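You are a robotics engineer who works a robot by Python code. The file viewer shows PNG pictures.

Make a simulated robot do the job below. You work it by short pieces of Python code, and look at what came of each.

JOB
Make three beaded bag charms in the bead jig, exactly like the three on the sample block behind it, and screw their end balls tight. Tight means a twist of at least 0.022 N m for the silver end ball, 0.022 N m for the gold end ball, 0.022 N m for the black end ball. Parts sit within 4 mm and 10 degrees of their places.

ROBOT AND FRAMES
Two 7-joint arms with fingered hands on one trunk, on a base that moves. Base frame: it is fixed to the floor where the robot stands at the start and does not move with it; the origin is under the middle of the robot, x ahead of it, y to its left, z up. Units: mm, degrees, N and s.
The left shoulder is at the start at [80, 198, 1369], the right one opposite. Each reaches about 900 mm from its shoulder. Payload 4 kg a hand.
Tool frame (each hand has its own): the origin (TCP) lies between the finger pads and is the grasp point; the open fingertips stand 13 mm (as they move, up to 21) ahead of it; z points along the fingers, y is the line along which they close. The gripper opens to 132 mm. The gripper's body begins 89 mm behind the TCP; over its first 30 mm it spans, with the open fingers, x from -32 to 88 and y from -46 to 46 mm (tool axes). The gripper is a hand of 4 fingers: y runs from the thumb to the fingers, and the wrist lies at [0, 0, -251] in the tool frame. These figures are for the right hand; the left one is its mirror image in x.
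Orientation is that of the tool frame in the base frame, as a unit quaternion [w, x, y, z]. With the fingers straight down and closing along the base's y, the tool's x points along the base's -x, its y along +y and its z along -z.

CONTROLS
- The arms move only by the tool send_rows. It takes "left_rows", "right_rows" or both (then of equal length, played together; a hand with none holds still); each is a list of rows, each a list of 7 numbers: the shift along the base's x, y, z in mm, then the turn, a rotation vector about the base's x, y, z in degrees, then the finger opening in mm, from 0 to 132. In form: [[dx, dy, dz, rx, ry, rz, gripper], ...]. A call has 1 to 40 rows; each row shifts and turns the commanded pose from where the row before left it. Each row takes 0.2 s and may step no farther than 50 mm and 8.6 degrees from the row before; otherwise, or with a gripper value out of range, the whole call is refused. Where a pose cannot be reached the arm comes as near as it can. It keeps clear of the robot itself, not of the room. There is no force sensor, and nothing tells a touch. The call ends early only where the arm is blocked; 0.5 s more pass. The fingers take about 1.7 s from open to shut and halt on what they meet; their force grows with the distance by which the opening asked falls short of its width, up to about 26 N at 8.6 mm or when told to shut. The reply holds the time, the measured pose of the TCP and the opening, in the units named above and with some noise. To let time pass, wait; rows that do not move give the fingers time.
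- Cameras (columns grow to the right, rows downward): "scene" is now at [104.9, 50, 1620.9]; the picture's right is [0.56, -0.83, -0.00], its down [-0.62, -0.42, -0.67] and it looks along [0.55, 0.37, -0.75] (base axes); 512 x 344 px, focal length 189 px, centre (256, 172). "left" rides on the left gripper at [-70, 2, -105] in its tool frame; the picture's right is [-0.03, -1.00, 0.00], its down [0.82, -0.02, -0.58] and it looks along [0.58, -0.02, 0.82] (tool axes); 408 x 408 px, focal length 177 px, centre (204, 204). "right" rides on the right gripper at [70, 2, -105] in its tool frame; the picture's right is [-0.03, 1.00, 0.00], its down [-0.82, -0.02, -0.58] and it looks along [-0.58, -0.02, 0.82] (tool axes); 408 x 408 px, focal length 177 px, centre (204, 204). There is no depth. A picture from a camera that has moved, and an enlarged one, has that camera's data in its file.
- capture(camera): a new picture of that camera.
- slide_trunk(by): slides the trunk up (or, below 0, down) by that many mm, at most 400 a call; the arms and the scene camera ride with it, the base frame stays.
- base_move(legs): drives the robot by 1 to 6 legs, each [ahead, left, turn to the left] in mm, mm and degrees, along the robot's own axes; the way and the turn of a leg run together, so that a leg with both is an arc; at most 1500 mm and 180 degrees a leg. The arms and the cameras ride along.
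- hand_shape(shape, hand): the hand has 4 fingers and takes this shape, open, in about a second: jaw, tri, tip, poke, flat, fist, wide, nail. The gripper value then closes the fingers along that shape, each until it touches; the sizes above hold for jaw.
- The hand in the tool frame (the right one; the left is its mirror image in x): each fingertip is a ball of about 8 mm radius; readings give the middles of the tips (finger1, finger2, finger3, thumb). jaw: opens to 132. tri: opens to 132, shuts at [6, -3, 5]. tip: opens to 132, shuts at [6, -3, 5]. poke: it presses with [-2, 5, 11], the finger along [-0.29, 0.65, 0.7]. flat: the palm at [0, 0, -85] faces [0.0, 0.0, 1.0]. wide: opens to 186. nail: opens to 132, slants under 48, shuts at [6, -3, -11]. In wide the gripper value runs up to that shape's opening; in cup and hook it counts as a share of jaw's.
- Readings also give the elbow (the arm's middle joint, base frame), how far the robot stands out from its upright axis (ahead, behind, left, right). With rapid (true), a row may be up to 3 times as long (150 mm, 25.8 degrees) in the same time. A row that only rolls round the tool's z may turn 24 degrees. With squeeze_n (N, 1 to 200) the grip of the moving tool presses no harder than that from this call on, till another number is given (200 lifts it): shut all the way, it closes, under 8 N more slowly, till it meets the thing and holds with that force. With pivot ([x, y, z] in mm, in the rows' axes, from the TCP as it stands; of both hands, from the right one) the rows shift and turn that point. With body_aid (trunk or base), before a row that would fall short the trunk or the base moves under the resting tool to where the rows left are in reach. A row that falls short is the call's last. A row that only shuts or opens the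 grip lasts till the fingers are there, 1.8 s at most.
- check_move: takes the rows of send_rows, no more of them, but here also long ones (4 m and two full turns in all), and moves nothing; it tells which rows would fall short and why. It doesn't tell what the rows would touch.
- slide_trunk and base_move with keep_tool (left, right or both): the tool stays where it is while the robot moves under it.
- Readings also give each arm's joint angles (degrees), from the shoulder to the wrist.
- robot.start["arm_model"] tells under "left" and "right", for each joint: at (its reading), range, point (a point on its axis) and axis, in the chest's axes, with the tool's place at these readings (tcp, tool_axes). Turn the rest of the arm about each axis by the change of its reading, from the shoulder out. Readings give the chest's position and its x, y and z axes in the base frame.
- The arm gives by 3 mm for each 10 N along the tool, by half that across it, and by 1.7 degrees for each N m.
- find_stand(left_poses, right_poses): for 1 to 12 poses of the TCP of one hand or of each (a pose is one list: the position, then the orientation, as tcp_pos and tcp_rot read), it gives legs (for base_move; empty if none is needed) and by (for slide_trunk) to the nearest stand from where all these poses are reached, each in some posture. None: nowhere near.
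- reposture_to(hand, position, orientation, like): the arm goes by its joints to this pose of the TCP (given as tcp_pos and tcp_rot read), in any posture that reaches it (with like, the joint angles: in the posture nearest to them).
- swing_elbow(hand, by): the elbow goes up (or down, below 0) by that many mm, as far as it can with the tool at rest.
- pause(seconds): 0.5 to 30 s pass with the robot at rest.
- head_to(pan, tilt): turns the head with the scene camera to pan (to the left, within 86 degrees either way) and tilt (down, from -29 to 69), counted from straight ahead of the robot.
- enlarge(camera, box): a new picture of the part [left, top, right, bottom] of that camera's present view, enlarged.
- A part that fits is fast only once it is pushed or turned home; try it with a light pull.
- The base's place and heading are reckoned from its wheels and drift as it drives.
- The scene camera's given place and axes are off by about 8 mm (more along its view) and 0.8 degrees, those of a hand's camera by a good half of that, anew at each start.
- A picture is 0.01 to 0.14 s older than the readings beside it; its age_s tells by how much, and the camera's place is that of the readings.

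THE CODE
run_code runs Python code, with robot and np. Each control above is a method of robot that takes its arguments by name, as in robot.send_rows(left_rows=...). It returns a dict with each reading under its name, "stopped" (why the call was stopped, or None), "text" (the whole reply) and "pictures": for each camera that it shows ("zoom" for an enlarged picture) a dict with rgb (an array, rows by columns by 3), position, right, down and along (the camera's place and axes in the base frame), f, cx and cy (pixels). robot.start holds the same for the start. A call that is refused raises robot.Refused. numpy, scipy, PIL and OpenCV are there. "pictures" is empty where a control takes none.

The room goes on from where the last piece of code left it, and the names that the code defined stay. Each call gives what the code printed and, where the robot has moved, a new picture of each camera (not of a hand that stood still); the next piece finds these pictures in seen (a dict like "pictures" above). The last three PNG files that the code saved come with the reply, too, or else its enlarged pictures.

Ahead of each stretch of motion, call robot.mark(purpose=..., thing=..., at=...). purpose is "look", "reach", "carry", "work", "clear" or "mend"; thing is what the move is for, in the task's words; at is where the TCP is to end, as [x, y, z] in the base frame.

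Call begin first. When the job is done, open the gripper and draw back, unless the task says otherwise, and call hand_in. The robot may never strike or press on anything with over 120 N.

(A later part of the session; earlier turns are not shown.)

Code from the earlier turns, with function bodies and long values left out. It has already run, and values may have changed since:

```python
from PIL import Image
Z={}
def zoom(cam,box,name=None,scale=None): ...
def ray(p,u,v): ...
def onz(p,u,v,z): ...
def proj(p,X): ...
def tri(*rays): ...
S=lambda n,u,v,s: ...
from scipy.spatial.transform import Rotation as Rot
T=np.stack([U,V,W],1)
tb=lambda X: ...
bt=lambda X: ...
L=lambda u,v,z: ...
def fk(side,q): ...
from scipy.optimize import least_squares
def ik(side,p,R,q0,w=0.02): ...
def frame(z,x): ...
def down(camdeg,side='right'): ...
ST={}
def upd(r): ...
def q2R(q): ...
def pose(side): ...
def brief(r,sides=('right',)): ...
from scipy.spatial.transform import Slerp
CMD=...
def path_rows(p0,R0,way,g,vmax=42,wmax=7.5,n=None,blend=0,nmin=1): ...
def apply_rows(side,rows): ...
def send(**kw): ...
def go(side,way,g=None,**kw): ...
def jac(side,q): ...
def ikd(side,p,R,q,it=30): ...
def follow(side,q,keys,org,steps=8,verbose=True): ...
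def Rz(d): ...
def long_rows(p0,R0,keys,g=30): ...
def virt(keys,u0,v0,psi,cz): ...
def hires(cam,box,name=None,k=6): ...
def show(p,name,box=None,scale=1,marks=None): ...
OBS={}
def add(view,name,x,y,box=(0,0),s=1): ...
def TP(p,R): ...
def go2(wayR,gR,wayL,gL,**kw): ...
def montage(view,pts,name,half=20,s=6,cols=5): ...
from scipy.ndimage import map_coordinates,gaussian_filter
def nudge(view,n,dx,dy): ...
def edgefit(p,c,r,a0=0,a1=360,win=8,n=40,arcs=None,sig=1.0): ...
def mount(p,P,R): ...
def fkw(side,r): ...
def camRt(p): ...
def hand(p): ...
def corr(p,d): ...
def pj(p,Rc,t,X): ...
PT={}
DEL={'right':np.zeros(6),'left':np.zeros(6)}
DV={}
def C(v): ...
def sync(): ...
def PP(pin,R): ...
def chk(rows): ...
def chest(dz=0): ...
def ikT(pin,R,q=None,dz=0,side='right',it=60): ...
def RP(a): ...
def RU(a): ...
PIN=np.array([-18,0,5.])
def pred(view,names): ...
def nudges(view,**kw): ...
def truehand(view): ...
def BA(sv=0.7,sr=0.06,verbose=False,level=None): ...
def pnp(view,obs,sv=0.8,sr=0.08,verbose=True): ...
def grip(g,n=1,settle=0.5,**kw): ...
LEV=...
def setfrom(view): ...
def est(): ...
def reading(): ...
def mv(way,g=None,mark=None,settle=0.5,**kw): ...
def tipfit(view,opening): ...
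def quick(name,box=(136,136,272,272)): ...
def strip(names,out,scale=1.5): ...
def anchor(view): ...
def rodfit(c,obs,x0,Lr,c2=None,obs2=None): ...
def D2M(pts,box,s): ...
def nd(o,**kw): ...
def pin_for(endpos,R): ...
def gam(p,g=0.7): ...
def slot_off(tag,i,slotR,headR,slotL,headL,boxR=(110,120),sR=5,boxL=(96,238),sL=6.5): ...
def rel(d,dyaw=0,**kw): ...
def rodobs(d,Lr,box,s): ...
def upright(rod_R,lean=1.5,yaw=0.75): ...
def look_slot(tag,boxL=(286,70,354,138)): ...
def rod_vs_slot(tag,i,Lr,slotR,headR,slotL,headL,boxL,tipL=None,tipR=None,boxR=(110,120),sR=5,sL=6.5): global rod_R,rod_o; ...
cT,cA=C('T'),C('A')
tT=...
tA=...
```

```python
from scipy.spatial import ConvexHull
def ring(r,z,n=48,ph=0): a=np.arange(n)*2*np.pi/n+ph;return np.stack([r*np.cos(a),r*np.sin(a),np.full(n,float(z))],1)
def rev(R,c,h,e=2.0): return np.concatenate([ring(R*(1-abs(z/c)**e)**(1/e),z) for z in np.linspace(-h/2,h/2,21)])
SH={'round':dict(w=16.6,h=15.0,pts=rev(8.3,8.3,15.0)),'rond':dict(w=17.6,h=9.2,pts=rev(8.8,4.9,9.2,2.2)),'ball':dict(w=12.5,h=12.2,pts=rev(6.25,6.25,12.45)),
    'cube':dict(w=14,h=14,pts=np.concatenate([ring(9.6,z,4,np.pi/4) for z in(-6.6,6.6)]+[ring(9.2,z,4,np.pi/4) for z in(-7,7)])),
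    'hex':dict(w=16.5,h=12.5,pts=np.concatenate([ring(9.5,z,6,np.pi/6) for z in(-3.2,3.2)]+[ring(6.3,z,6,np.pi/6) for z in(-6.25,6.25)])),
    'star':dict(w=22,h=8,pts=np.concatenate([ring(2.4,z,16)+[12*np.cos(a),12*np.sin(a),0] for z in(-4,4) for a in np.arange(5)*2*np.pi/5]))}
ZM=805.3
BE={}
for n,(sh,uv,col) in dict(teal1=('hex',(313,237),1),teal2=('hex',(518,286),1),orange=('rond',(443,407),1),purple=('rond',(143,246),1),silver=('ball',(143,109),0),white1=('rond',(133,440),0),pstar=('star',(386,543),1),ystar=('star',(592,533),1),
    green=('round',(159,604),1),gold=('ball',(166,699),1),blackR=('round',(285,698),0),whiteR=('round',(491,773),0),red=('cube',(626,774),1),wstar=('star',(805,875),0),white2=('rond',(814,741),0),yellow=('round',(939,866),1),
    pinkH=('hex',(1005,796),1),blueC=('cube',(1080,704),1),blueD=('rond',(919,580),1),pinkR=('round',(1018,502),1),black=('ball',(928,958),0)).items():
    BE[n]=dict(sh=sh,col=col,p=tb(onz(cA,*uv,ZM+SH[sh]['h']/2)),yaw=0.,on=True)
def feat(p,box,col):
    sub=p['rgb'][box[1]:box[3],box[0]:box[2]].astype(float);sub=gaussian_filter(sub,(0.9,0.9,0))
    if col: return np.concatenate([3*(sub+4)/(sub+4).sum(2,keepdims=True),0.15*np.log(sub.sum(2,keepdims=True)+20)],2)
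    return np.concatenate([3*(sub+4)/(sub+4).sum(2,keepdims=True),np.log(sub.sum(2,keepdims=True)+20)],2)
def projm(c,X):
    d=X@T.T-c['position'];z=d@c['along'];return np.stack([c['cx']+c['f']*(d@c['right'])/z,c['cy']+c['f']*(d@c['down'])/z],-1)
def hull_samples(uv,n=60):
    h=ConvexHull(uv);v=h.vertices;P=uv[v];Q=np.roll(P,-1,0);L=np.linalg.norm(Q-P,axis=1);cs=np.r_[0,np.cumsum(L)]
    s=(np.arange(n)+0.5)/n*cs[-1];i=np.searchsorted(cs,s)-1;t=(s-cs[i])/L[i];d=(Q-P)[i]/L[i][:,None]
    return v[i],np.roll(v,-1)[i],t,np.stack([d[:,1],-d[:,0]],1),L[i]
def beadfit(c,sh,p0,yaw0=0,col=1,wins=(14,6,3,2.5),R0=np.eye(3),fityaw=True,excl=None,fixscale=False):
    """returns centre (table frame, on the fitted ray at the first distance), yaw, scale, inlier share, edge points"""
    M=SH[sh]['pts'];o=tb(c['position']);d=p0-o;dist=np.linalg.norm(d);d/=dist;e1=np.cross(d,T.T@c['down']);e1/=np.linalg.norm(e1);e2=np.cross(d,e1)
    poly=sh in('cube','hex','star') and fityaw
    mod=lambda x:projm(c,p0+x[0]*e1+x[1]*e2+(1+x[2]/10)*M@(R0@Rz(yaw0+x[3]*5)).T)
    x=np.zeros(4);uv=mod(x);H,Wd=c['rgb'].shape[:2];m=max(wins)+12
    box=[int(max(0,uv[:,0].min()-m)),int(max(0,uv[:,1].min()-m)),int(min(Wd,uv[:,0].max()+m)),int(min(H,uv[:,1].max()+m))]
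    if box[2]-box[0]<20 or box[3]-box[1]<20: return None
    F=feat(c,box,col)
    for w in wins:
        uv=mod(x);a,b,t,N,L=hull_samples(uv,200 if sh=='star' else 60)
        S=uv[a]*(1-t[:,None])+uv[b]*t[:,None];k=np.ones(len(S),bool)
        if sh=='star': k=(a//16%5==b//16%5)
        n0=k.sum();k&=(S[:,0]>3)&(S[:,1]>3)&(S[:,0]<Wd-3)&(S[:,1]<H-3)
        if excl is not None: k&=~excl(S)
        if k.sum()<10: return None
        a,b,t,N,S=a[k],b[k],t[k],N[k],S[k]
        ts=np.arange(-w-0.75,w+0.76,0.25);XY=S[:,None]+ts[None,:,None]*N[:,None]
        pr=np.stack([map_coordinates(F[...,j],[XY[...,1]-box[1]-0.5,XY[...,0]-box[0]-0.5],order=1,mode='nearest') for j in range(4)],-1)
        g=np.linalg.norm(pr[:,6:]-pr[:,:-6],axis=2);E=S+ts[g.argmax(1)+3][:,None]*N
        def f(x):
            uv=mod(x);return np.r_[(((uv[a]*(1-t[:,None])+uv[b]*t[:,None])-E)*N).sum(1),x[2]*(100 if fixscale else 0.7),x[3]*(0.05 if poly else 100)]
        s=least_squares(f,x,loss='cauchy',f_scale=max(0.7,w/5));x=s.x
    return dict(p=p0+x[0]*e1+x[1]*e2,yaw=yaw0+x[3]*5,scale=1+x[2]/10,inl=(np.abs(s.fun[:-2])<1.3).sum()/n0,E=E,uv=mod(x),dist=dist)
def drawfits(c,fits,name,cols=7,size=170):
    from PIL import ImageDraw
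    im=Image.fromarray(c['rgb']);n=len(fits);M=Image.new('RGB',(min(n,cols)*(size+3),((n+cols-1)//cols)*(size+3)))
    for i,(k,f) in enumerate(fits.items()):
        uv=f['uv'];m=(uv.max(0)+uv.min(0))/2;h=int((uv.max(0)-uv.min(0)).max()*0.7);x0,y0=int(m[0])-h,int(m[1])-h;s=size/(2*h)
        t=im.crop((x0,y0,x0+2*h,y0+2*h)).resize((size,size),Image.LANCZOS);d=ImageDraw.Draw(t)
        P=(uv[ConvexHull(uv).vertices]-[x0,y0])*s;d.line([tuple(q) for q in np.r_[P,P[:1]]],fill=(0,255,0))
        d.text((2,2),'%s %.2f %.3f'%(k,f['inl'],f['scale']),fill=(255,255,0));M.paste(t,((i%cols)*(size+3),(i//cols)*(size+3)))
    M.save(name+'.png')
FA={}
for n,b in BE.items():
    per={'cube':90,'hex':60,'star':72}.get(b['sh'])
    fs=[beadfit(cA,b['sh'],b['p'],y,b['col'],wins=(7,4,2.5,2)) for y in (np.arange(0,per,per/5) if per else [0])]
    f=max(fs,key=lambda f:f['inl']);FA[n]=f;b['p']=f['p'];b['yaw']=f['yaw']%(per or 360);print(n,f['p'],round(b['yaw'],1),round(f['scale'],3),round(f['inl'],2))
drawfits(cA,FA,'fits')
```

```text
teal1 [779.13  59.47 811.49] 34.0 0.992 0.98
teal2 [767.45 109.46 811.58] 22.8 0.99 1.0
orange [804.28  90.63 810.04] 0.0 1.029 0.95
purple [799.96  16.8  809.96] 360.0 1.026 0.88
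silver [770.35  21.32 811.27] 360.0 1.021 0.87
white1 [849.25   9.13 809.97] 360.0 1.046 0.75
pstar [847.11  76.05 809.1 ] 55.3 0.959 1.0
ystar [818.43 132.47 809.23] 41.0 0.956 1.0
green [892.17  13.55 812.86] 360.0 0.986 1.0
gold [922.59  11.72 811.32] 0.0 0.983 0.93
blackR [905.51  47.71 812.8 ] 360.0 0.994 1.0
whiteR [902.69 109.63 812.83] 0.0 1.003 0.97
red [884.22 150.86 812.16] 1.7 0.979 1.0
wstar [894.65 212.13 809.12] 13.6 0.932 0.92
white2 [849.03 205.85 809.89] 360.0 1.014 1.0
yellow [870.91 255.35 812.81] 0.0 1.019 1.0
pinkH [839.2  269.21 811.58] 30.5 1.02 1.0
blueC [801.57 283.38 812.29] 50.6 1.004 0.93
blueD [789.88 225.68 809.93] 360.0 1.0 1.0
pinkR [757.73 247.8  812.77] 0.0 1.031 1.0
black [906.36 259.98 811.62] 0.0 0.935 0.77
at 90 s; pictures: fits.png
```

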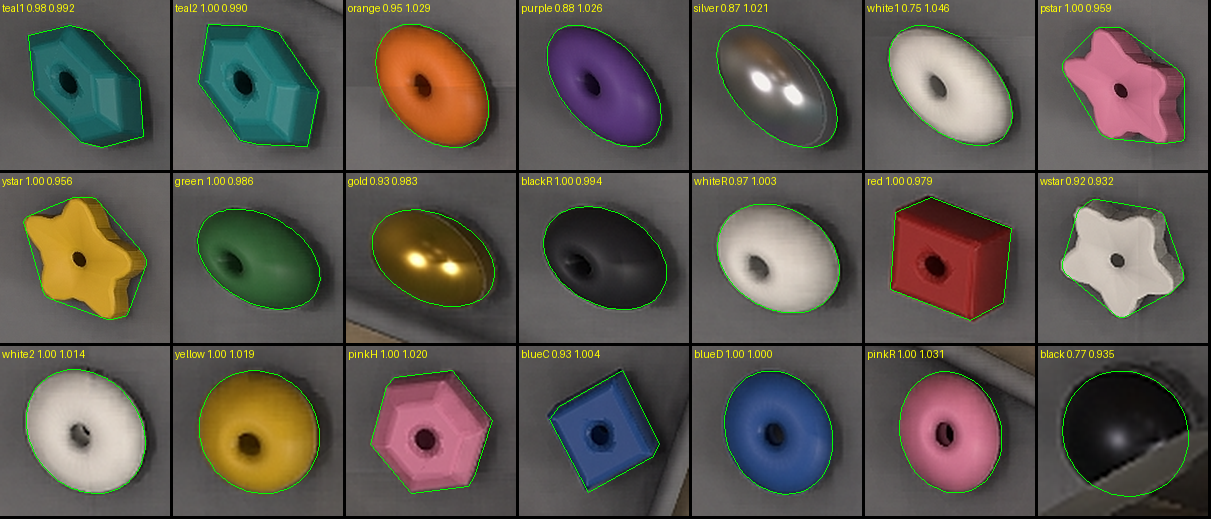

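```python
def setshape(sh,*a):
    if sh=='round': SH[sh]['pts']=rev(a[0],a[1],a[2])
    if sh=='rond': SH[sh]['pts']=rev(a[0],a[1],a[2],a[3])
SH['star']['pts']=np.concatenate([ring(2.3,z,16)+[11.45*np.cos(a),11.45*np.sin(a),0] for z in(-3.9,3.9) for a in np.arange(5)*2*np.pi/5])
setshape('round',8.5,7.9,14.8);setshape('rond',8.8,4.8,9.3,2.6)
DV['LT']=DV['LN'].copy()
def fitall(view,names,**kw):
    c=C(view);out={}
    for n in names:
        b=BE[n];f=beadfit(c,b['sh'],b['p'],b['yaw'],b['col'],**kw)
        if f: out[n]=f
    return out
FA=fitall('A',[n for n in BE if n!='black'],wins=(3,2,2))
FT=fitall('T',['blueC','red','ystar','pstar','orange','teal2','teal1','white1','blackR','green','gold'],wins=(12,6,3,2))
FL=fitall('LT',['blueD','green','orange','teal2','white1','ystar','pinkR','silver'],wins=(8,5,3,2))
drawfits(C('T'),FT,'fits');drawfits(C('LT'),FL,'fits2',cols=8,size=150)
print({n:round(f['scale'],3) for n,f in FA.items()})
```

```text
{'teal1': np.float64(0.992), 'teal2': np.float64(0.99), 'orange': np.float64(1.012), 'purple': np.float64(1.005), 'silver': np.float64(1.022), 'white1': np.float64(1.019), 'pstar': np.float64(1.002), 'ystar': np.float64(0.999), 'green': np.float64(0.978), 'gold': np.float64(0.983), 'blackR': np.float64(0.984), 'whiteR': np.float64(0.992), 'red': np.float64(0.979), 'wstar': np.float64(0.974), 'white2': np.float64(1.007), 'yellow': np.float64(1.0), 'pinkH': np.float64(1.022), 'blueC': np.float64(1.006), 'blueD': np.float64(0.995), 'pinkR': np.float64(1.008)}
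at 90 s; pictures: fits.png, fits2.png
```

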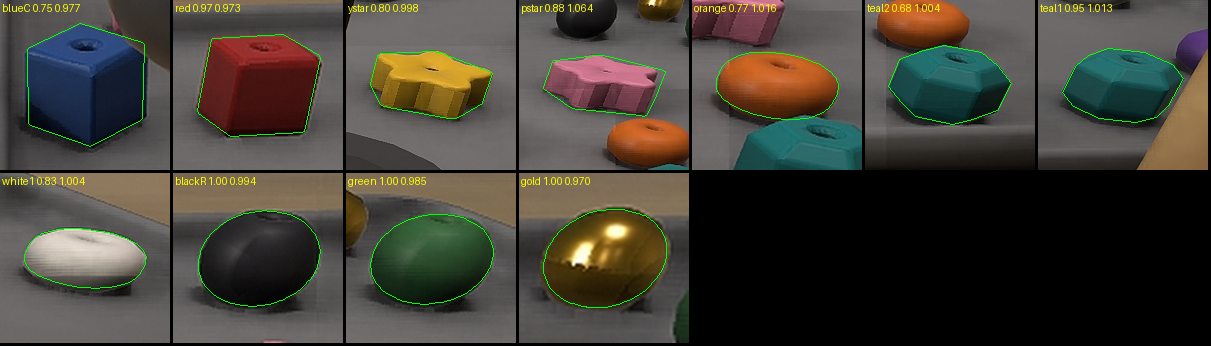

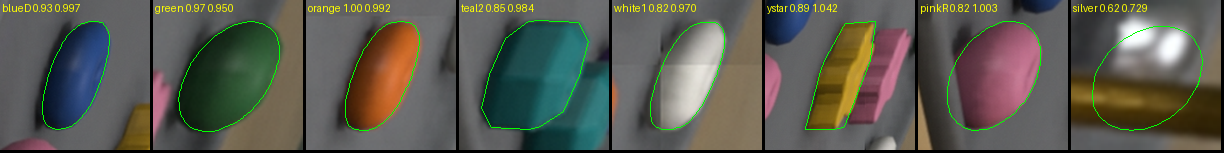

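```python
OBS['T']={};OBS['LT']={k:(u,v+408) for k,(u,v) in OBS['LN'].items() if k[:2]=='s1' or k=='jig_fr'}
OBS['LT'].pop('jig_fr');OBS['LT']['jig_fl']=(OBS['LB']['jig_fl'][0]-408-2.4,OBS['LB']['jig_fl'][1]-1.8)
def addfits(view,F,thr=0.75):
    c=C(view)
    for n,f in F.items():
        if f['inl']>=thr and abs(f['scale']-1)<0.055: OBS.setdefault(view,{})['c_'+n]=tuple(proj(c,bt(f['p'])))
addfits('A',FA);addfits('T',FT,0.65);addfits('LT',{k:v for k,v in FL.items() if k in('blueD','orange','green','pinkR')})
for v,ns in(('C',['blueC','pinkH']),('B',['blueC'])): addfits(v,fitall(v,ns))
grp=lambda sh:['c_'+n for n,b in BE.items() if b['sh']==sh]
for n,b in BE.items(): PT['c_'+n]=bt(b['p'])
LEV0=[g for g in LEV];LEV=LEV0+[grp('round'),grp('rond'),grp('hex'),grp('cube')]
DV['T']=np.zeros(6)
BA(sv=1.0,sr=0.08,verbose=[k for k in PT if k[:2]=='c_']+['s1_nl','s3_nl'])
```

```text
dR [ 4.02  4.03 -6.1   0.15  0.28 -0.47] sd [0.26 0.34 0.64 0.09 0.06 0.13] dL [-1.76  0.03  0.83  0.1   0.3  -0.14]
A rms 0.46 max 1.7 [ 0.9   0.23 -0.   -0.    0.05 -0.  ]
B rms 0.50 max 1.3 [-1.26 -0.28 -0.02  0.02 -0.07  0.02]
LB rms 0.78 max 2.2 [ 0.01  0.06  0.06  0.01 -0.01 -0.01]
C rms 0.47 max 1.5 [-0.44  0.   -0.64  0.02 -0.04 -0.  ]
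D rms 0.94 max 2.4 [ 0.13 -0.41 -0.73 -0.    0.03 -0.04]
G rms 0.27 max 0.6 [ 1.44 -0.57  0.35  0.01  0.02 -0.  ]
N rms 0.43 max 0.8 [-0.18 -0.2   0.51 -0.02  0.05  0.02]
LN rms 0.57 max 1.7 [-0.18  0.08 -0.06  0.   -0.   -0.01]
T rms 0.22 max 0.4 [-0.54  0.18 -0.43 -0.01 -0.04 -0.  ]
LT rms 0.33 max 0.8 [-0.01 -0.14  0.09 -0.01  0.02  0.02]
c_blackR [906.5   46.29 811.36] [1.37 0.91 0.83]
c_blueC [802.   282.89 810.98] [0.56 0.54 0.84]
c_blueD [790.37 225.22 808.46] [0.71 0.63 0.79]
c_gold [923.97   9.6  809.31] [1.58 1.01 0.95]
c_green [893.14  11.88 811.36] [1.42 0.99 0.83]
c_orange [804.76  89.51 808.49] [1.   0.85 0.79]
c_pinkH [839.95 268.87 810.27] [0.65 0.57 0.82]
c_pinkR [758.11 247.39 811.44] [0.65 0.61 0.79]
c_red [884.98 150.03 811.01] [1.1  0.72 0.86]
c_teal1 [779.48  58.32 810.24] [1.04 0.96 0.8 ]
c_teal2 [767.8  108.51 810.31] [0.9  0.84 0.79]
c_white1 [850.     7.46 808.55] [1.33 1.03 0.81]
c_ystar [818.88 131.84 808.36] [0.98 0.75 0.85]
s1_nl [677.01 376.25 827.57] [0.6  0.59 0.71]
s3_nl [679.02 235.87 827.49] [0.62 0.62 0.72]
at 90 s; pictures: none, as the robot has not moved
```

```python
ZM=804.0;SH['star']['h']=8.3;SH['round']['h']=14.8;SH['rond']['h']=9.1
cA=C('A')
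for n,b in BE.items():
    uv=OBS['A'].get('c_'+n,(928,958))
    b['p']=tb(onz(cA,*uv,ZM+SH[b['sh']]['h']/2));PT['c_'+n]=bt(b['p'])
    if n in FA and b['sh'] in('cube','hex','star'): b['yaw']=FA[n]['yaw']
    print(n,b['p'],round(b['yaw'],1))
SL={i:np.mean([tb(PT[f's{i}_{a}{b}']) for a in'nf' for b in'lr'],0) for i in(1,2,3)};print(SL)
for n,uv in dict(nl_in=(1172,545),nl_out=(1186,545),left_in=(1100,770),left_out=(1116,770),near_in=(900,404),near_out=(900,386),far_in=(400,808),far_out=(400,826),right_in=(40,430),right_out=(22,430)).items(): print(n,tb(onz(cA,*uv,808)))
# samples, from the first pictures (the base has drifted since, so only directions count)
def cS(n): p=dict(Z[n]);p['cam']='right';return C(p)
def hd(n,a,b,z,s=2.5): d=tb(onz(cS(n),a[0]/s,a[1]/s,z))-tb(onz(cS(n),b[0]/s,b[1]/s,z));return round(np.degrees(np.arctan2(d[1],d[0])),1),round(np.linalg.norm(d),1)
print('red edge',hd('r1',(181,522),(305,466),915),'teal(black) edge',hd('r1',(190,424),(128,487),895),hd('r1',(178,407),(113,470),893))
print('blue edge',hd('r1',(795,164),(709,287),890))
print('wstar tips',hd('r1',(385,492),(448,600),938),hd('r1',(385,492),(228,545),938),hd('r1',(228,545),(212,695),938))
print('pstar tips',hd('r3',(288,47),(168,78),938),hd('r3',(168,78),(150,188),938))
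print('ystar tips',hd('r2',(520,285),(668,292),922),hd('r2',(520,285),(388,455),922),hd('r2',(388,455),(455,548),922))
print('teal(silver) edge',hd('r2',(633,387),(752,328),940),hd('r2',(633,387),(576,499),940))
cG=C('G');P,R=truehand('G')
for n,uv in dict(dip_t=(464,1021),dip_f=(1106,991),pip_f=(1352,1145),far_dip=(487,1283)).items():
    o_,d=ray(cG,*uv);o_,d=R.T@(o_-P),R.T@d;xx=-9 if n[:3]=='far' else (27 if n[:3]=='dip' else 29.5);print(n,o_+d*(xx-o_[0])/d[0])
```

```text
teal1 [779.49  58.3  810.25] 34.0
teal2 [767.77 108.47 810.25] 22.6
orange [804.78  89.47 808.55] 0.0
purple [800.46  15.37 808.55] 360.0
silver [770.67  20.02 810.1 ] 360.0
white1 [849.99   7.54 808.55] 360.0
pstar [847.66  75.1  808.15] 55.2
ystar [818.91 131.68 808.15] 41.1
green [893.15  11.91 811.4 ] 360.0
gold [923.59  10.24 810.1 ] 0.0
blackR [906.5  46.3 811.4] 360.0
whiteR [903.64 108.5  811.4 ] 0.0
red [884.98 150.07 811.  ] 1.8
wstar [895.34 211.69 808.15] 13.6
white2 [849.66 205.26 808.55] 360.0
yellow [871.69 254.94 811.4 ] 0.0
pinkH [839.81 268.86 810.25] 30.9
blueC [801.97 283.06 811.  ] 50.0
blueD [790.3  225.19 808.55] 360.0
pinkR [758.03 247.39 811.4 ] 0.0
black [906.86 259.93 810.1 ] 0.0
{1: array([679.33, 368.68, 827.58]), 2: array([680.29, 298.69, 827.57]), 3: array([681.17, 228.64, 827.55])}
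nl_in [749.43 292.85 808.  ]
nl_out [747.67 296.74 808.  ]
left_in [818.96 295.38 808.  ]
left_out [816.72 300.33 808.  ]
near_in [749.97 208.75 808.  ]
near_out [745.99 207.73 808.  ]
far_in [930.35  78.51 808.  ]
far_out [936.96  78.54 808.  ]
right_in [858.27 -17.17 808.  ]
right_out [860.42 -21.94 808.  ]
red edge (np.float64(-87.3), np.float64(13.8)) teal(black) edge (np.float64(117.6), np.float64(9.2)) (np.float64(115.7), np.float64(9.5))
blue edge (np.float64(133.7), np.float64(14.0))
wstar tips (np.float64(-163.5), np.float64(14.5)) (np.float64(86.4), np.float64(15.7)) (np.float64(162.6), np.float64(16.0))
pstar tips (np.float64(81.4), np.float64(16.7)) (np.float64(167.4), np.float64(16.3))
ystar tips (np.float64(-115.9), np.float64(14.5)) (np.float64(137.3), np.float64(15.6)) (np.float64(-151.1), np.float64(13.9))
teal(silver) edge (np.float64(-83.0), np.float64(9.3)) (np.float64(156.2), np.float64(9.3))
dip_t [ 27.   -29.14 -15.74]
dip_f [ 27.    34.41 -10.65]
pip_f [ 29.5   44.21 -45.3 ]
far_dip [ -9.   -35.04 -11.15]
at 90 s; pictures: none, as the robot has not moved
```

```python
DEL['scene']=np.zeros(6)
o={('c_'+n):uv for n,uv in dict(yellow=(364.5,197.5),blueD=(386.5,301),pinkR=(348.5,334),whiteR=(560.5,193),green=(688,224.5),orange=(575.5,314.5),purple=(679,336.5),white1=(691.5,277.5),white2=(425.5,235.5),black=(366,159)).items()}
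o['jig_fl']=(106,353);o['jig_fr']=(421,402)
pnp('SM',o,sv=10,sr=1);cs=C('SM');DV['LN2']=DV['LN'].copy();cl=C('LN2')
SAMP={}
for n,a,b in(('silver',(636,417),(845,629)),('gold',(767,437),(818,676)),('black',(896,463),(768,705)),('gtip',(246.5,375),(781,322)),('btip',(358.5,399),(698,455))):
    X,e=tri(ray(cs,*a),ray(cl,b[0]/1.3,b[1]/1.3));SAMP[n]=tb(X);print(n,tb(X),e)
print('block',tb(onz(cs,549,400,883)),tb(onz(cs,541,490,883)),tb(onz(cA,558,68,800.5)))
def hand_spheres(w):
    S=[];k=(w-23)/2
    for x in(18,-18):
        for s in(1,-1):
            pts=np.array([[x,s*(19.5+k),5],[x,s*(34.5+0.85*k),-11],[x,s*(47+0.5*k),-45],[x,s*32,-89]]);rr=[8.2,10,12,13]
            for i in range(3):
                for t_ in np.linspace(0,1,5)[:-1]: S.append([*(pts[i]*(1-t_)+pts[i+1]*t_),rr[i]*(1-t_)+rr[i+1]*t_])
    for y in(-25,0,25):
        for x in(-8,8):
            for z in(-110,-135): S.append([x,y,z,29])
    S+=[[70,2,-107,26],[55,0,-135,15],[-40,0,-145,22]]+[[0,0,z,48] for z in(-170,-205,-240)]
    return np.array(S)
def sd_box(P,lo,hi): d=np.maximum(np.array(lo)-P,P-np.array(hi));return np.linalg.norm(np.maximum(d,0),axis=1)+np.minimum(d.max(1),0)
def sd_cyl(P,c,r,z0,z1): d=np.stack([np.linalg.norm(P[:,:2]-c[:2],axis=1)-r,np.maximum(z0-P[:,2],P[:,2]-z1)],1);return np.linalg.norm(np.maximum(d,0),axis=1)+np.minimum(d.max(1),0)
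RAD={'round':8.5,'rond':8.8,'ball':6.3,'cube':9.6,'hex':9.5,'star':13.8}
STK={1:[],2:[],3:[]};RODS={2:SAMP['gtip'],3:SAMP['btip']}
def clearance(pin,R,w,skip=(),rod=None,extra=None):
    S=hand_spheres(w)
    if extra is not None: S=np.r_[S,[[*PIN,extra]]]
    P=np.array(pin)+(S[:,:3]-PIN)@R.T;r_=S[:,3];out={}
    for n,b in BE.items():
        if b['on'] and n not in skip: out[n]=(sd_cyl(P,b['p'],RAD[b['sh']],ZM,ZM+SH[b['sh']]['h'])-r_).min()
    out['rim']=min((sd_box(P,lo,hi)-r_).min() for lo,hi in(([746,-22,800],[750,300,808.5]),([931,-22,800],[937,300,808.5]),([746,295.5,800],[937,300.5,808.5]),([746,-22,800],[937,-17,808.5])))
    out['block']=(sd_box(P,[643,-112,800],[716,113,884])-r_).min()
    out['samples']=min((sd_cyl(P,SAMP[n],15,880,SAMP[n][2]+7)-r_).min() for n in('silver','gold','black'))
    out['jig']=(sd_box(P,[649,189,800],[711,409,827.6])-r_).min()
    out['rack']=(sd_box(P,[781,330,800],[932,435,818])-r_).min()
    for i,t_ in RODS.items():
        if i!=rod: out['rod%d'%i]=(sd_cyl(P,t_,14 if STK[i] else 2,827,t_[2]+(8 if len(STK[i])>5 else 0))-r_).min()
    k=min(out,key=out.get);return out[k],k
PIN=np.array([18,0,5.])
NEED={3:['teal1','yellow','red','wstar','purple','black'],2:['blueC','orange','blackR','pstar','whiteR','gold'],1:['pinkR','white2','ystar','white1','teal2','silver']}
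for i in(3,2,1):
    for n in NEED[i]:
        b=BE[n];w=SH[b['sh']]['w']+9;row=[]
        for h in range(90,331,15): row.append('%d:%.0f%s'%((h,)+(lambda c:(c[0],c[1][:3] if c[0]<4 else ''))(clearance([*b['p'][:2],ZM+8],down(h),w,skip=(n,)))))
        print(n,round(b['yaw']),' '.join(row))
```

```text
pnp SM [ 1.52  0.22  7.53  0.62  0.06 -0.19] rms 0.46 max 1.3
silver [680.01  71.95 946.74] [0.1598513785670151, 0.1598513785670075]
gold [678.39   1.83 953.04] [0.3793013584424933, 0.3793013584423088]
black [676.75 -67.87 951.1 ] [0.5958784611317968, 0.5958784611321196]
gtip [681.09 298.53 902.09] [0.4470303396925386, 0.44703033969254646]
btip [678.97 228.55 900.17] [0.4436490324170069, 0.44364903241717496]
block [706.56 112.42 883.  ] [649.17 112.34 883.  ] [719.41 110.27 800.5 ]
teal1 34 90:-9pur 105:-12sil 120:-7sil 135:-6pur 150:-9pur 165:-4pur 180:-4ora 195:-9ora 210:-9ora 225:-0tea 240:-7tea 255:-9ora 270:-9ora 285:-5rim 300:-8blo 315:-9tea 330:-6tea
yellow 0 90:-8wst 105:-7wst 120:-0bla 135:-8wst 150:-8wst 165:-7wst 180:0wst 195:2rim 210:-6bla 225:-7bla 240:-7pin 255:-7pin 270:-5bla 285:-5bla 300:-10pin 315:-9pin 330:-2rim
red 2 90:-11whi 105:-2whi 120:1whi 135:-9whi 150:-11whi 165:-6whi 180:2rim 195:-1rim 210:-2rim 225:-2wst 240:1wst 255:6 270:5 285:-1wst 300:-1wst 315:4wst 330:5
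wstar 14 90:1whi 105:-3rim 120:-5rim 135:-5rim 150:-4rim 165:-5rim 180:-5rim 195:-5rim 210:-6bla 225:-9bla 240:-5rim 255:-10yel 270:-9yel 285:-7bla 300:-8bla 315:-4whi 330:-11yel
purple 360 90:-8sil 105:-4rim 120:-3rim 135:-8whi 150:-6whi 165:-4rim 180:2rim 195:-7whi 210:-6whi 225:-1whi 240:-4sil 255:-9tea 270:-11tea 285:-2sil 300:2sil 315:-7tea 330:-11tea
black 0 90:-8wst 105:-8wst 120:-7wst 135:0wst 150:-4rim 165:-5rim 180:-1rim 195:-5rim 210:-4rim 225:-5rim 240:-5rim 255:-5rim 270:-7yel 285:-7yel 300:-5rim 315:-5rim 330:-9yel
blueC 50 90:-3pin 105:-4pin 120:-10pin 135:-13pin 150:-5rim 165:-4rim 180:-12pin 195:-13pin 210:-5pin 225:-6rac 240:-6rac 255:-4pin 270:-0pin 285:-4rac 300:-6rac 315:-6rac 330:-5rim
orange 0 90:-11tea 105:-4tea 120:-8pst 135:-8pst 150:-7pst 165:-2yst 180:-8pst 195:-8pst 210:-8yst 225:-8yst 240:-7yst 255:-3tea 270:-8yst 285:-8yst 300:-13tea 315:-8tea 330:-4tea
blackR 360 90:-11gol 105:-10gre 120:-5gre 135:-7gol 150:-11gol 165:-8gre 180:-3gre 195:-5rim 210:-3rim 225:-1whi 240:-2rim 255:-5rim 270:-3rim 285:-3rim 300:-1rim 315:-2whi 330:-7gre
pstar 55 90:3ora 105:0bla 120:2bla 135:4 150:4 165:-1whi 180:3whi 195:-0bla 210:2bla 225:6 240:1ora 255:-2yst 270:-1yst 285:-2ora 300:-9ora 315:-9ora 330:-2yst
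whiteR 0 90:-1rim 105:-5rim 120:-4rim 135:-2bla 150:-1rim 165:-5rim 180:-4rim 195:-5rim 210:-2red 225:-1rim 240:-5red 255:-11red 270:-12red 285:-2red 300:1red 315:-10red 330:-12red
gold 0 90:-9gre 105:-7gre 120:-4rim 135:-5rim 150:-5rim 165:-4rim 180:-0rim 195:-4rim 210:-5rim 225:-5rim 240:-4rim 255:-11bla 270:-15bla 285:-7gre 300:-4rim 315:-11bla 330:-12bla
pinkR 0 90:-1blu 105:-9blu 120:-9blu 135:-4rim 150:-5rim 165:-9blu 180:-9blu 195:-4blu 210:-5rim 225:-4rim 240:-2blu 255:-7blu 270:-3blu 285:-7jig 300:-10jig 315:-11jig 330:-10jig
white2 360 90:-0wst 105:-0wst 120:2wst 135:-5wst 150:-8wst 165:-8wst 180:-4wst 195:-4yel 210:-8wst 225:-8wst 240:-5wst 255:3wst 270:-3yel 285:-8yel 300:-3yel 315:1pin 330:2pin
ystar 41 90:-6ora 105:-9ora 120:-6ora 135:3pst 150:-2pst 165:-0pst 180:3ora 195:9 210:10 225:5 240:1red 255:5 270:11 285:5 300:5 315:6 330:-2tea
white1 360 90:-3gre 105:-5rim 120:-3rim 135:-7gre 150:-13gre 165:-9gre 180:-3rim 195:-3rim 210:-12gre 225:-11gre 240:-5gre 255:1gre 270:-3gre 285:-3gre 300:-2pur 315:-8pur 330:-6pur
teal2 23 90:-8blo 105:-6blo 120:-9ora 135:-9tea 150:-6tea 165:-5yst 180:-9ora 195:-8ora 210:-0rim 225:-5yst 240:-7yst 255:-5rim 270:-8blo 285:-6blo 300:-9blo 315:-19blo 330:-15blo
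silver 360 90:-6pur 105:-5rim 120:-5rim 135:-5pur 150:-6pur 165:-4tea 180:-3tea 195:-6pur 210:-7tea 225:-13tea 240:-10tea 255:-6pur 270:-8tea 285:-13tea 300:-16blo 315:-16blo 330:-12blo
at 90 s; pictures: none, as the robot has not moved
```

```python
from scipy.spatial import cKDTree
def surf(sh):
    P=SH[sh]['pts']
    if sh=='star':
        a=np.linspace(0,2*np.pi,80,endpoint=False);r_=11.0+2.75*np.cos(5*a)
        return np.concatenate([np.stack([k*r_*np.cos(a),k*r_*np.sin(a),np.full(80,z)],1) for z,k in((-4,1),(0,1),(4.1,1),(4.1,0.6))])
    h=ConvexHull(P);w=np.random.default_rng(0).dirichlet([0.7]*3,(40 if len(h.simplices)<100 else 1))
    return np.concatenate([P,np.einsum('wk,skd->swd',w,P[h.simplices]).reshape(-1,3)])
TREE={sh:cKDTree(surf(sh)) for sh in SH}
def tilted(h,tau):
    R=down(h);return R@Rot.from_euler('y',-tau,degrees=True).as_matrix()
print(tilted(180,30))
def pinof(tau,far=None): return np.array([-18,0,5.]) if (tau<0 if far is None else far) else np.array([18,0,5.])
def clearance(pin,R,w,skip=(),rod=None,extra=None,PINv=None,ret=False):
    PINv=PIN if PINv is None else PINv;S=hand_spheres(w)
    if extra is not None: S=np.r_[S,[[*PINv,extra]]]
    P=np.array(pin)+(S[:,:3]-PINv)@R.T;r_=S[:,3];out={}
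    low=P[:,2]-r_<ZM+30
    for n,b in BE.items():
        if b['on'] and n not in skip and low.any() and np.linalg.norm(b['p'][:2]-pin[:2])<130:
            out[n]=(TREE[b['sh']].query((P[low]-b['p'])@Rz(b['yaw']))[0]-r_[low]).min()
    out['rim']=min((sd_box(P,lo,hi)-r_-2.2).min() for lo,hi in(([748,-19.5,800],[748,298,806]),([933.5,-19.5,800],[933.5,298,806]),([748,298,800],[933.5,298,806]),([748,-19.5,800],[933.5,-19.5,806])))
    out['block']=(sd_box(P,[643,-112,800],[718,113,884])-r_).min()-6
    out['samples']=min((sd_cyl(P,SAMP[n],15,880,SAMP[n][2]+7)-r_).min() for n in('silver','gold','black'))-8
    out['jig']=(sd_box(P,[649,189,800],[711,409,827.6])-r_).min()-2
    out['rack']=(sd_box(P,[781,330,800],[932,435,818])-r_).min()
    out['wall']=(1012-P[:,0]-r_).min()-10
    for i,t_ in RODS.items():
        if i!=rod: out['rod%d'%i]=(sd_cyl(P,t_,14 if STK[i] else 2,827,t_[2]+(8 if len(STK[i])>5 else 0))-r_).min()-6
    k=min(out,key=out.get);return out if ret else (out[k],k)
Q0=np.array([-20,0,55,45,135,125,60.])
def reach(pin,R,PINv):
    P,RR=TP(np.array(pin,float)-R@PINv,R);c,Cm=chest()
    best=None
    for q7 in(-60,90):
        q0=Q0.copy();q0[6]=q7;q,e=ikd('right',Cm.T@(P-c),Cm.T@RR,q0,it=25)
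        if best is None or e<best[1]:best=(q,e)
        if e<0.5:break
    return best
def table_for(n,taus=(-30,-15,0,15,30),hs=range(90,301,15),dw=7,zp=8):
    b=BE[n];w=SH[b['sh']]['w']+dw;print(n,b['p'][:2],round(b['yaw']))
    for tau in taus:
      for far in((False,True) if tau==0 else (None,)):
        row=[]
        for h in hs:
            c,k=clearance(np.r_[b['p'][:2],ZM+zp],tilted(h,tau),w,skip=(n,),PINv=pinof(tau,far))
            if c>0: row.append('%d:%.0f'%(h,c))
        print('   ',tau,'far' if far else '',' '.join(row))
sim=['teal1','yellow','blueC','red','orange','wstar','blackR','purple','pstar','whiteR']
table_for('teal2')
for n in sim:
    table_for(n);BE[n]['on']=False
for n in sim: BE[n]['on']=True
```

```text
[[-0.87  0.    0.5 ]
 [ 0.    1.   -0.  ]
 [-0.5   0.   -0.87]]
teal2 [767.77 108.47] 23
    -30  165:0 180:4 195:2
    -15  180:1
    0  
    0 far 
    15  
    30  
teal1 [779.49  58.3 ] 34
    -30  135:1 180:4 195:4 210:4 225:5
    -15  150:1 195:3 210:1
    0  
    0 far 
    15  
    30  
yellow [871.69 254.94] 0
    -30  135:4 300:4
    -15  150:2 165:1 210:2 300:3
    0  120:2 180:1 195:1
    0 far 300:2
    15  120:3 135:1 180:4 195:5
    30  120:4 135:9 150:6 165:6 180:9 195:5 210:1
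blueC [801.97 283.06] 50
    -30  105:1 255:0 270:4 285:1
    -15  90:1 105:1 255:0 270:3 285:1
    0  90:1 270:2
    0 far 90:2 270:1
    15  90:3 105:1 270:1 285:1
    30  90:4 105:1 285:1
red [884.98 150.07] 2
    -30  90:13 105:12 120:13 240:10 255:5 270:5 285:9 300:11
    -15  90:9 105:8 120:7 135:11 150:13 165:11 180:5 195:2 210:3 225:8 240:4 285:2 300:4
    0  120:0 180:3 195:0 225:1 240:1 255:7 270:6 285:2 300:1
    0 far 90:6 105:2 120:1 135:4 150:6 165:6 180:7 195:3 210:3 225:5 300:0
    15  105:2 120:4 165:3 180:10 195:4 210:2 225:4 240:6 255:11 270:9 285:8 300:7
    30  90:5 105:9 120:11 135:6 150:5 165:9 180:11 195:5 210:1 225:1 240:6 255:13 270:13 285:12 300:13
orange [804.78  89.47] 0
    -30  105:2 120:5 135:6 150:1 195:3 210:5 225:1 270:0 285:6 300:7
    -15  90:1 150:1 210:5 225:2 270:2 285:4 300:1
    0  90:2
    0 far 150:0 225:1 255:0 270:2
    15  90:2 105:4 120:1 135:1 255:1 270:1
    30  90:0 105:6 120:7 135:1 255:0 285:2 300:5
wstar [895.34 211.69] 14
    -30  90:2 105:4 120:5 240:5 255:4 270:4 285:2 300:3
    -15  90:3 120:2 135:5 150:0 165:1 180:6 195:8 210:1 225:0 240:4 255:5 270:4 285:3 300:5
    0  90:4 270:2
    0 far 90:2 180:2 195:3 255:5 270:4
    15  90:4 105:3 120:5 135:5 150:5 165:5 180:5 195:5 210:3 240:4 255:6 270:3 300:2
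    30  90:4 105:2 120:3 135:8 150:4 165:5 180:10 195:14 210:10 225:9 240:8 255:4 270:2 285:4 300:5
blackR [906.5  46.3] 360
    -30  300:1
    -15  120:1 180:1 195:1 240:1 300:1
    0  225:3 300:1
    0 far 120:1 135:1
    15  120:1 195:3 210:0 225:2 240:1 300:1
    30  120:1 135:3 195:1 240:1
purple [800.46  15.37] 360
    -30  120:5 135:7 150:4 165:3 180:3 195:5 210:7 225:4 300:3
    -15  120:5 135:1 150:2 165:4 180:4 195:1 210:2 225:4 300:4
    0  180:2 225:2 300:3
    0 far 120:3
    15  120:4 135:2 225:2 300:5
    30  120:2 300:5
pstar [847.66  75.1 ] 55
    -30  90:15 105:18 120:15 135:13 150:14 165:3 195:3 210:10 225:10 240:13 255:19 270:16 285:13 300:14
    -15  90:6 105:10 120:14 135:7 150:6 165:7 180:12 195:13 210:11 225:12 240:13 255:16 270:20 285:15 300:13
    0  90:14 105:14 120:8 135:7 150:8 165:3 180:5 195:10 210:12 225:11 240:3 270:1 285:6 300:12
    0 far 90:1 105:6 120:12 135:3 165:1 180:6 195:12 210:12 225:7 240:7 255:12 270:14 285:14 300:8
    15  90:20 105:15 120:13 135:14 150:14 165:10 180:9 195:11 210:12 225:14 240:9 255:6 270:6 285:10 300:14
    30  90:16 105:13 120:14 135:20 150:13 165:1 210:9 225:16 240:17 255:14 270:15 285:18 300:15
whiteR [903.64 108.5 ] 0
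    -30  90:1 105:1 255:1 270:1 285:1 300:3
    -15  90:1 105:1 120:2 135:5 150:9 165:6 180:4 195:6 210:9 225:5 240:2 255:1 270:1 285:1 300:3
    0  90:1 135:1 150:0 210:0 225:1 270:1 285:1 300:3
    0 far 90:1 105:1 120:3 135:6 150:10 165:15 180:20 195:15 210:10 225:6 240:3 255:1 270:1
    15  90:1 105:1 120:3 135:6 150:8 165:5 180:6 195:5 210:8 225:6 240:3 255:1 270:1 285:1 300:2
    30  90:1 105:1 120:3 135:7 150:10 165:14 180:14 195:14 210:10 225:7 240:3 255:1 270:1 285:1
at 90 s; pictures: none, as the robot has not moved
```

```python
def finger_excl(view,w,grow=1.0):
    c=C(view);P,R=truehand(view);S=hand_spheres(w)[:48+12];X=P+S[:,:3]@R.T
    d=X-c['position'];dist=np.linalg.norm(d,axis=1);dn=d/dist[:,None];ha=np.arcsin(np.clip((S[:,3]*grow+0.3)/dist,0,1));ha[48:]*=0.9
    def f(uv):
        r_=c['along']+np.outer((uv[:,0]-c['cx'])/c['f'],c['right'])+np.outer((uv[:,1]-c['cy'])/c['f'],c['down']);r_/=np.linalg.norm(r_,axis=1,keepdims=True)
        return (np.arccos(np.clip(r_@dn.T,-1,1))<ha).any(1)
    return f
def visible(view,names,ex,margin=45):
    c=C(view);H,Wd=c['rgb'].shape[:2];out=[]
    for n in names:
        X=bt(BE[n]['p'])
        if (X-c['position'])@c['along']<30: continue
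        uv=proj(c,X)
        if margin<uv[0]<Wd-margin and margin<uv[1]<H-margin and not ex(uv[None])[0]: out.append(n)
    return out
def survey(tag,target,w,box=(0,0,408,272),draw=True):
    """picture from where the hand is; hand pose from the beads in it"""
    hires('right',list(box),tag);DV[tag]=np.zeros(6);ex=finger_excl(tag,w)
    names=visible(tag,[n for n,b in BE.items() if b['on']],ex)
    for it,wins in enumerate(((22,9,4,2.5),(6,3,2))):
        F=fitall(tag,names,wins=wins,excl=ex,fixscale=(it==0));c=C(tag)
        good={n:f for n,f in F.items() if f['inl']>(0.45 if it==0 else 0.6) and abs(f['scale']-1)<0.06}
        if good: pnp(tag,{'c_'+n:proj(c,bt(f['p'])) for n,f in good.items()},sv=1.0,sr=0.08,verbose=it==1)
        ex=finger_excl(tag,w)
    pe,Re=setfrom(tag);b=BE[target]
    X=tb(onz(C(tag),*proj(c,bt(F[target]['p'])),b['p'][2]))
    print('used',list(good),'| pinch',pe,'| bead',X,'map diff',X-b['p'],'yaw %.1f scale %.3f inl %.2f'%(F[target]['yaw'],F[target]['scale'],F[target]['inl']))
    if draw: drawfits(c,F,'fits',cols=9,size=135)
    return X,F[target]
PIN=pinof(-30);RB=tilted(184,-30);RT=tilted(176.5,-30)
for nm,p_,R_ in(('bead',[779.5,58.3,812],RB),('up',[790,80,900],RB),('rod',[679,228.6,925],RT),('low',[679,228.6,850],RT)): print(nm,reach(p_,R_,PIN))
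pe,Re=est();print(pe)
sl=Slerp([0,1],Rot.from_matrix([Re,RB]))
pre=np.r_[BE['teal1']['p'][:2],ZM+30]
way=[(pe+[-20,0,20],Re),([670,285,960],sl(0.15).as_matrix()),([790,190,945],sl(0.6).as_matrix()),([800,80,890],RB),(pre,RB)]
rows=path_rows(*CMD['right'][:2],[PP(*x) for x in way],24,blend=0.6,wmax=7.2);print(len(rows),chk(rows))
def trace(rows,w=None,**kw):
    p,R,_=CMD['right'];out=[]
    for x in rows:
        for k in range(2):
            p=p+np.array(x[:3])/2;R=Rot.from_rotvec(np.radians(x[3:6])/2).as_matrix()@R
            c,n=clearance(tb(p+R@PIN),T.T@R,x[6] if w is None else w,**kw);out.append((round(c),n))
    return out
print(trace(rows))
```

```text
bead (array([ 19.93, -19.72,  75.24,  29.75, 114.77, 154.76,  25.54]), np.float64(1.3782792233752708e-11))
up (array([ 17.11, -21.36,  95.  ,   8.92, 106.13, 164.  ,  18.41]), np.float64(48.93535599809662))
rod (array([ -6.65, -56.31,  95.  ,  33.87, 115.79, 164.  ,  45.61]), np.float64(208.4826334293913))
low (array([ -7.4 , -35.24,  82.69,  45.11, 130.68, 157.71,  62.58]), np.float64(8.760563603917426e-11))
[678.3  298.47 839.59]
right hand would fall short: row 6, 7, 8, 9, 10, 11, 12, 13, 14, 15, 16, 17, 18, 19, 20, 21, 22, 23, 25 (row 6: joint 4, 6 at its end (1 is at the shoulder); short by 11.0 mm and 6.0 degrees; another posture of the arm reaches the last pose; with body_aid the robot looks for a place from which the rows are in reach)
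right fingertips at the last pose, as now bent (base frame): [[661.0, 360.0, 851.0], [688.0, 377.0, 833.0], [710.0, 332.0, 833.0], [681.0, 321.0, 851.0]]
29 False
[(3, 'jig'), (7, 'rod2'), (9, 'rod2'), (11, 'rod2'), (8, 'rod2'), (5, 'rod2'), (7, 'rod2'), (17, 'rod2'), (29, 'rod2'), (41, 'rod2'), (45, 'rod2'), (46, 'rod3'), (42, 'rod3'), (39, 'rod3'), (36, 'rod3'), (33, 'rod3'), (30, 'rod3'), (28, 'rod3'), (26, 'rod3'), (25, 'rod3'), (25, 'rod3'), (25, 'rod3'), (26, 'rod3'), (27, 'rod3'), (29, 'rod3'), (31, 'rod3'), (34, 'rod3'), (38, 'rod3'), (43, 'rod3'), (48, 'rod3'), (53, 'rod3'), (59, 'rod3'), (64, 'rod3'), (68, 'rod3'), (70, 'rod3'), (71, 'rod3'), (72, 'rod3'), (70, 'block'), (67, 'block'), (63, 'block'), (59, 'block'), (56, 'block'), (53, 'block'), (50, 'block'), (48, 'block'), (45, 'block'), (44, 'block'), (42, 'block'), (41, 'block'), (41, 'block'), (41, 'block'), (41, 'block'), (35, 'block'), (31, 'block'), (24, 'block'), (19, 'block'), (17, 'block'), (15, 'teal1')]
at 90 s; pictures: scene
```

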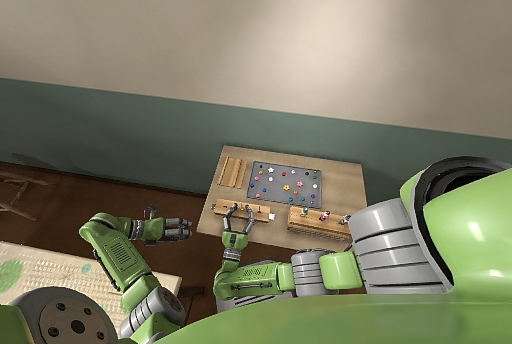

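```python
print(ST['trunk travel left (down, up)'],ST['chest position'])
def reach(pin,R,PINv,dz=0):
    P,RR=TP(np.array(pin,float)-R@PINv,R);c,Cm=chest(dz)
    best=None
    for q7 in(90,-60):
        q0=Q0.copy();q0[6]=q7;q,e=ikd('right',Cm.T@(P-c),Cm.T@RR,q0,it=30)
        if best is None or e<best[1]:best=(q,e)
        if e<0.5:break
    return best
for tau in(-30,-20,-10,0,15,30):
    for h in(180,210):
        print(tau,h,*['%s e%.0f'%(np.round(q).astype(int),e) for q,e in (reach(p_,tilted(h,tau),pinof(tau),100) for p_ in([690,228.6,920],[690,368,920],[790,60,860]))])
for n in('black','gold','wstar'): print(n,reach(BE[n]['p'],tilted(180,0),pinof(0),100),reach(BE[n]['p'],tilted(180,-15),pinof(-15),100))
```

```text
[-734.0, 106.0] [241.9, 291.7, 1326.7]
-30 180 [ -7 -30  79  38 137 148  66] e0 [-22   0  53  37 148 142  86] e0 [ 21 -11  64  25 130 138  42] e0
-30 210 [-16 -25  85  24 125 149  41] e0 [-28  10  55  19 135 144  57] e0 [ 13 -14  68  23 121 134  22] e0
-20 180 [-11 -37  74  57 137 142  74] e0 [-26  -8  56  47 145 137  93] e0 [ 20 -24  66  42 134 131  47] e0
-20 210 [-17 -36  81  46 128 143  47] e0 [-30  -4  62  31 136 138  64] e0 [ 15 -26  70  39 128 127  25] e0
-10 180 [-16 -42  68  72 137 134  83] e0 [-31 -14  57  55 141 131 100] e0 [ 20 -33  63  59 139 123  53] e0
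-10 210 [-18 -43  74  66 132 135  54] e0 [-32 -14  63  46 137 132  70] e0 [ 17 -35  67  56 136 119  27] e0
0 180 [-17 -40  63  78 136 125  89] e0 [-32 -14  55  58 137 124 104] e0 [ 20 -32  56  67 144 111  59] e0
0 210 [-19 -41  66  74 137 123  61] e0 [-33 -14  58  54 138 121  76] e0 [ 18 -34  60  64 145 110  32] e0
15 180 [-28 -45  54  92 131 112 105] e0 [-41 -21  55  66 128 116 116] e0 [ 18 -41  48  85 151  92  70] e0
15 210 [-23 -47  53  95 142 105  75] e0 [-38 -25  56  70 138 107  89] e0 [ 24 -41  49  83 159  94  33] e0
30 180 [-41 -47  46  99 120 103 123] e0 [-50 -24  52  70 116 110 128] e0 [ 16 -47  37  97 156  68  82] e0
30 210 [-29 -51  38 109 143  83  92] e0 [-45 -33  51  82 134  91 104] e0 [ 33 -32  14 111 164  83  26] e56
black (array([ -2.77,  22.71,  18.75,  35.43, 152.62,  91.91,  90.65]), np.float64(1.005393110594473e-11)) (array([ -1.16,  37.49,   5.33,  28.18, 154.87, 102.05,  83.26]), np.float64(3.4939447921070204e-08))
gold (array([ 27.61,   7.36,  33.07,  39.28, 151.05,  95.57,  58.75]), np.float64(2.6005448176367684e-13)) (array([ 27.46,  17.95,  27.89,  29.07, 144.08, 109.46,  52.59]), np.float64(2.0082735682679286e-11))
wstar (array([  1.87,  11.58,  27.25,  40.8 , 151.12,  95.5 ,  84.52]), np.float64(4.349655553052817e-13)) (array([  3.3 ,  21.9 ,  21.25,  31.88, 150.85, 108.22,  76.51]), np.float64(5.345008453556082e-11))
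at 90 s; pictures: none, as the robot has not moved
```

```python
pre=np.r_[BE['teal1']['p'][:2],ZM+30]
robot.mark(purpose='reach',thing='teal hexagon bead',at=list(map(float,PP(pre,RB)[0])))
p0=pose('right')[0];r=upd(robot.slide_trunk(by=100,keep_tool='left'));brief(r,('right','left'))
print(pose('right')[0]-p0);CMD['right'][0]=CMD['right'][0]+[0,0,100]
pe,Re=est();sl=Slerp([0,1],Rot.from_matrix([Re,RB]))
way=[([735,270,950],sl(0.35).as_matrix()),([800,150,915],sl(0.85).as_matrix()),([790,70,865],RB),(pre,RB)]
rows=path_rows(*CMD['right'][:2],[PP(*x) for x in way],24,blend=0.8,wmax=7.4);print(len(rows),chk(rows))
t_=trace(rows);print(t_[::2])
```

```text
t 92.8 stopped None chest [242.5, 290.7, 1350.4]
right [507.4, 534.2, 897.5] [-0.154, 0.668, 0.138, 0.715] open 28.3 q [-79.4, -29.1, 62.5, 21.7, 47.6, 129.7, -11.3]
   tips [[18.2, 22.5, 4.3], [-18.1, 22.2, 5.1], [-18.0, -21.8, 4.9], [18.2, -22.2, 4.6]]
left [331.9, 660.4, 836.2] [0.156, -0.338, 0.842, -0.391] open 19.1 q [33.4, -22.3, 38.3, 72.3, 153.7, 158.2, 173.6]
   tips [[-18.6, 18.2, 5.3], [17.7, 17.8, 5.4], [17.7, -18.1, 5.6], [-17.5, -18.5, 5.0]]
[-0.6 -1.  41.7]
right hand would fall short: row 8, 9, 10, 11, 12, 13, 14, 15, 16, 17, 18, 19, 20, 21, 22, 23, 24, 25, 26 (row 8: the arm would meet the other arm; short by 8.0 mm and 7.0 degrees; another posture of the arm reaches the last pose; with body_aid the robot looks for a place from which the rows are in reach)
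right fingertips at the last pose, as now bent (base frame): [[662.0, 360.0, 792.0], [690.0, 374.0, 774.0], [710.0, 335.0, 774.0], [682.0, 321.0, 792.0]]
27 False
[(28, 'rod2'), (28, 'rod2'), (30, 'rod2'), (31, 'rod3'), (30, 'rod3'), (30, 'rod3'), (28, 'rod2'), (25, 'rod2'), (23, 'rod2'), (20, 'rod2'), (19, 'rod2'), (19, 'rod2'), (22, 'rod2'), (28, 'rod2'), (36, 'rod2'), (45, 'rod3'), (49, 'rod3'), (54, 'rod3'), (60, 'rod3'), (68, 'rod3'), (66, 'block'), (60, 'block'), (47, 'block'), (33, 'block'), (26, 'block'), (22, 'block'), (17, 'block')]
at 93 s; pictures: scene, right
```

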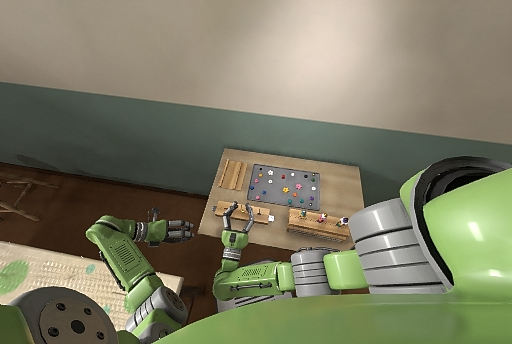

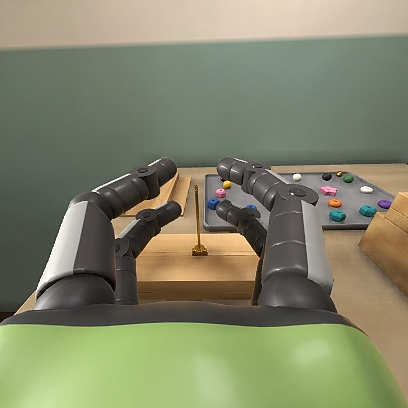

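```python
print(r['text'][-700:])
by=float(min(80,r['trunk travel left (down, up)'][1]-3));print(by)
r=upd(robot.slide_trunk(by=by));r=upd(robot.pause(seconds=0.5));brief(r,('right','left'))
p=hires('left',[204,0,408,204],'LU');show('LU','LU1')
p=hires('right',[68,136,408,340],'U');show('U','U1',scale=0.6)
sync();print(est()[0])
```

```text
_elbow: [154.7, 501.3, 1043.0]
left hand out of reach, approached as far as the arm can: row 1
right_tcp_pos: [507.4, 534.2, 897.5]
right_tcp_rot: [-0.154, 0.668, 0.138, 0.715]
right_opening: 28.3
right_shape: jaw
right_fingertips: [[18.2, 22.5, 4.3], [-18.1, 22.2, 5.1], [-18.0, -21.8, 4.9], [18.2, -22.2, 4.6]]
right_joint angles: [-79.4, -29.1, 62.5, 21.7, 47.6, 129.7, -11.3]
right_elbow: [415.1, 250.3, 1084.5]
trunk travel left (down, up): [-761.0, 79.0]
robot x, y, heading: [244.1, 285.3, 47.6]
stands out: [437.0, 275.0, 439.0, 354.0]
chest position: [242.5, 290.7, 1350.4]
chest axes: [[0.6715, 0.741, -0.0008], [-0.741, 0.6715, -0.0006], [0.0001, 0.001, 1.0]]
head pan, tilt: [-15.0, 59.9]
76.0
t 94.8 stopped None chest [241.9, 290.2, 1426.2]
right [507.7, 534.2, 974.9] [-0.154, 0.668, 0.138, 0.715] open 28.3 q [-79.4, -29.4, 63.4, 21.0, 47.6, 129.8, -11.3]
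   tips [[18.2, 22.5, 4.3], [-18.1, 22.2, 5.1], [-18.0, -21.8, 4.9], [18.2, -22.2, 4.6]]
left [331.1, 661.1, 911.5] [0.156, -0.338, 0.842, -0.391] open 19.1 q [33.4, -22.5, 38.9, 72.0, 153.6, 158.2, 173.6]
   tips [[-18.6, 18.2, 5.3], [17.7, 17.8, 5.4], [17.7, -18.1, 5.6], [-17.5, -18.5, 5.0]]
[678.47 298.09 956.05]
at 95 s; pictures: scene, right, left, LU1.png, U1.png
```

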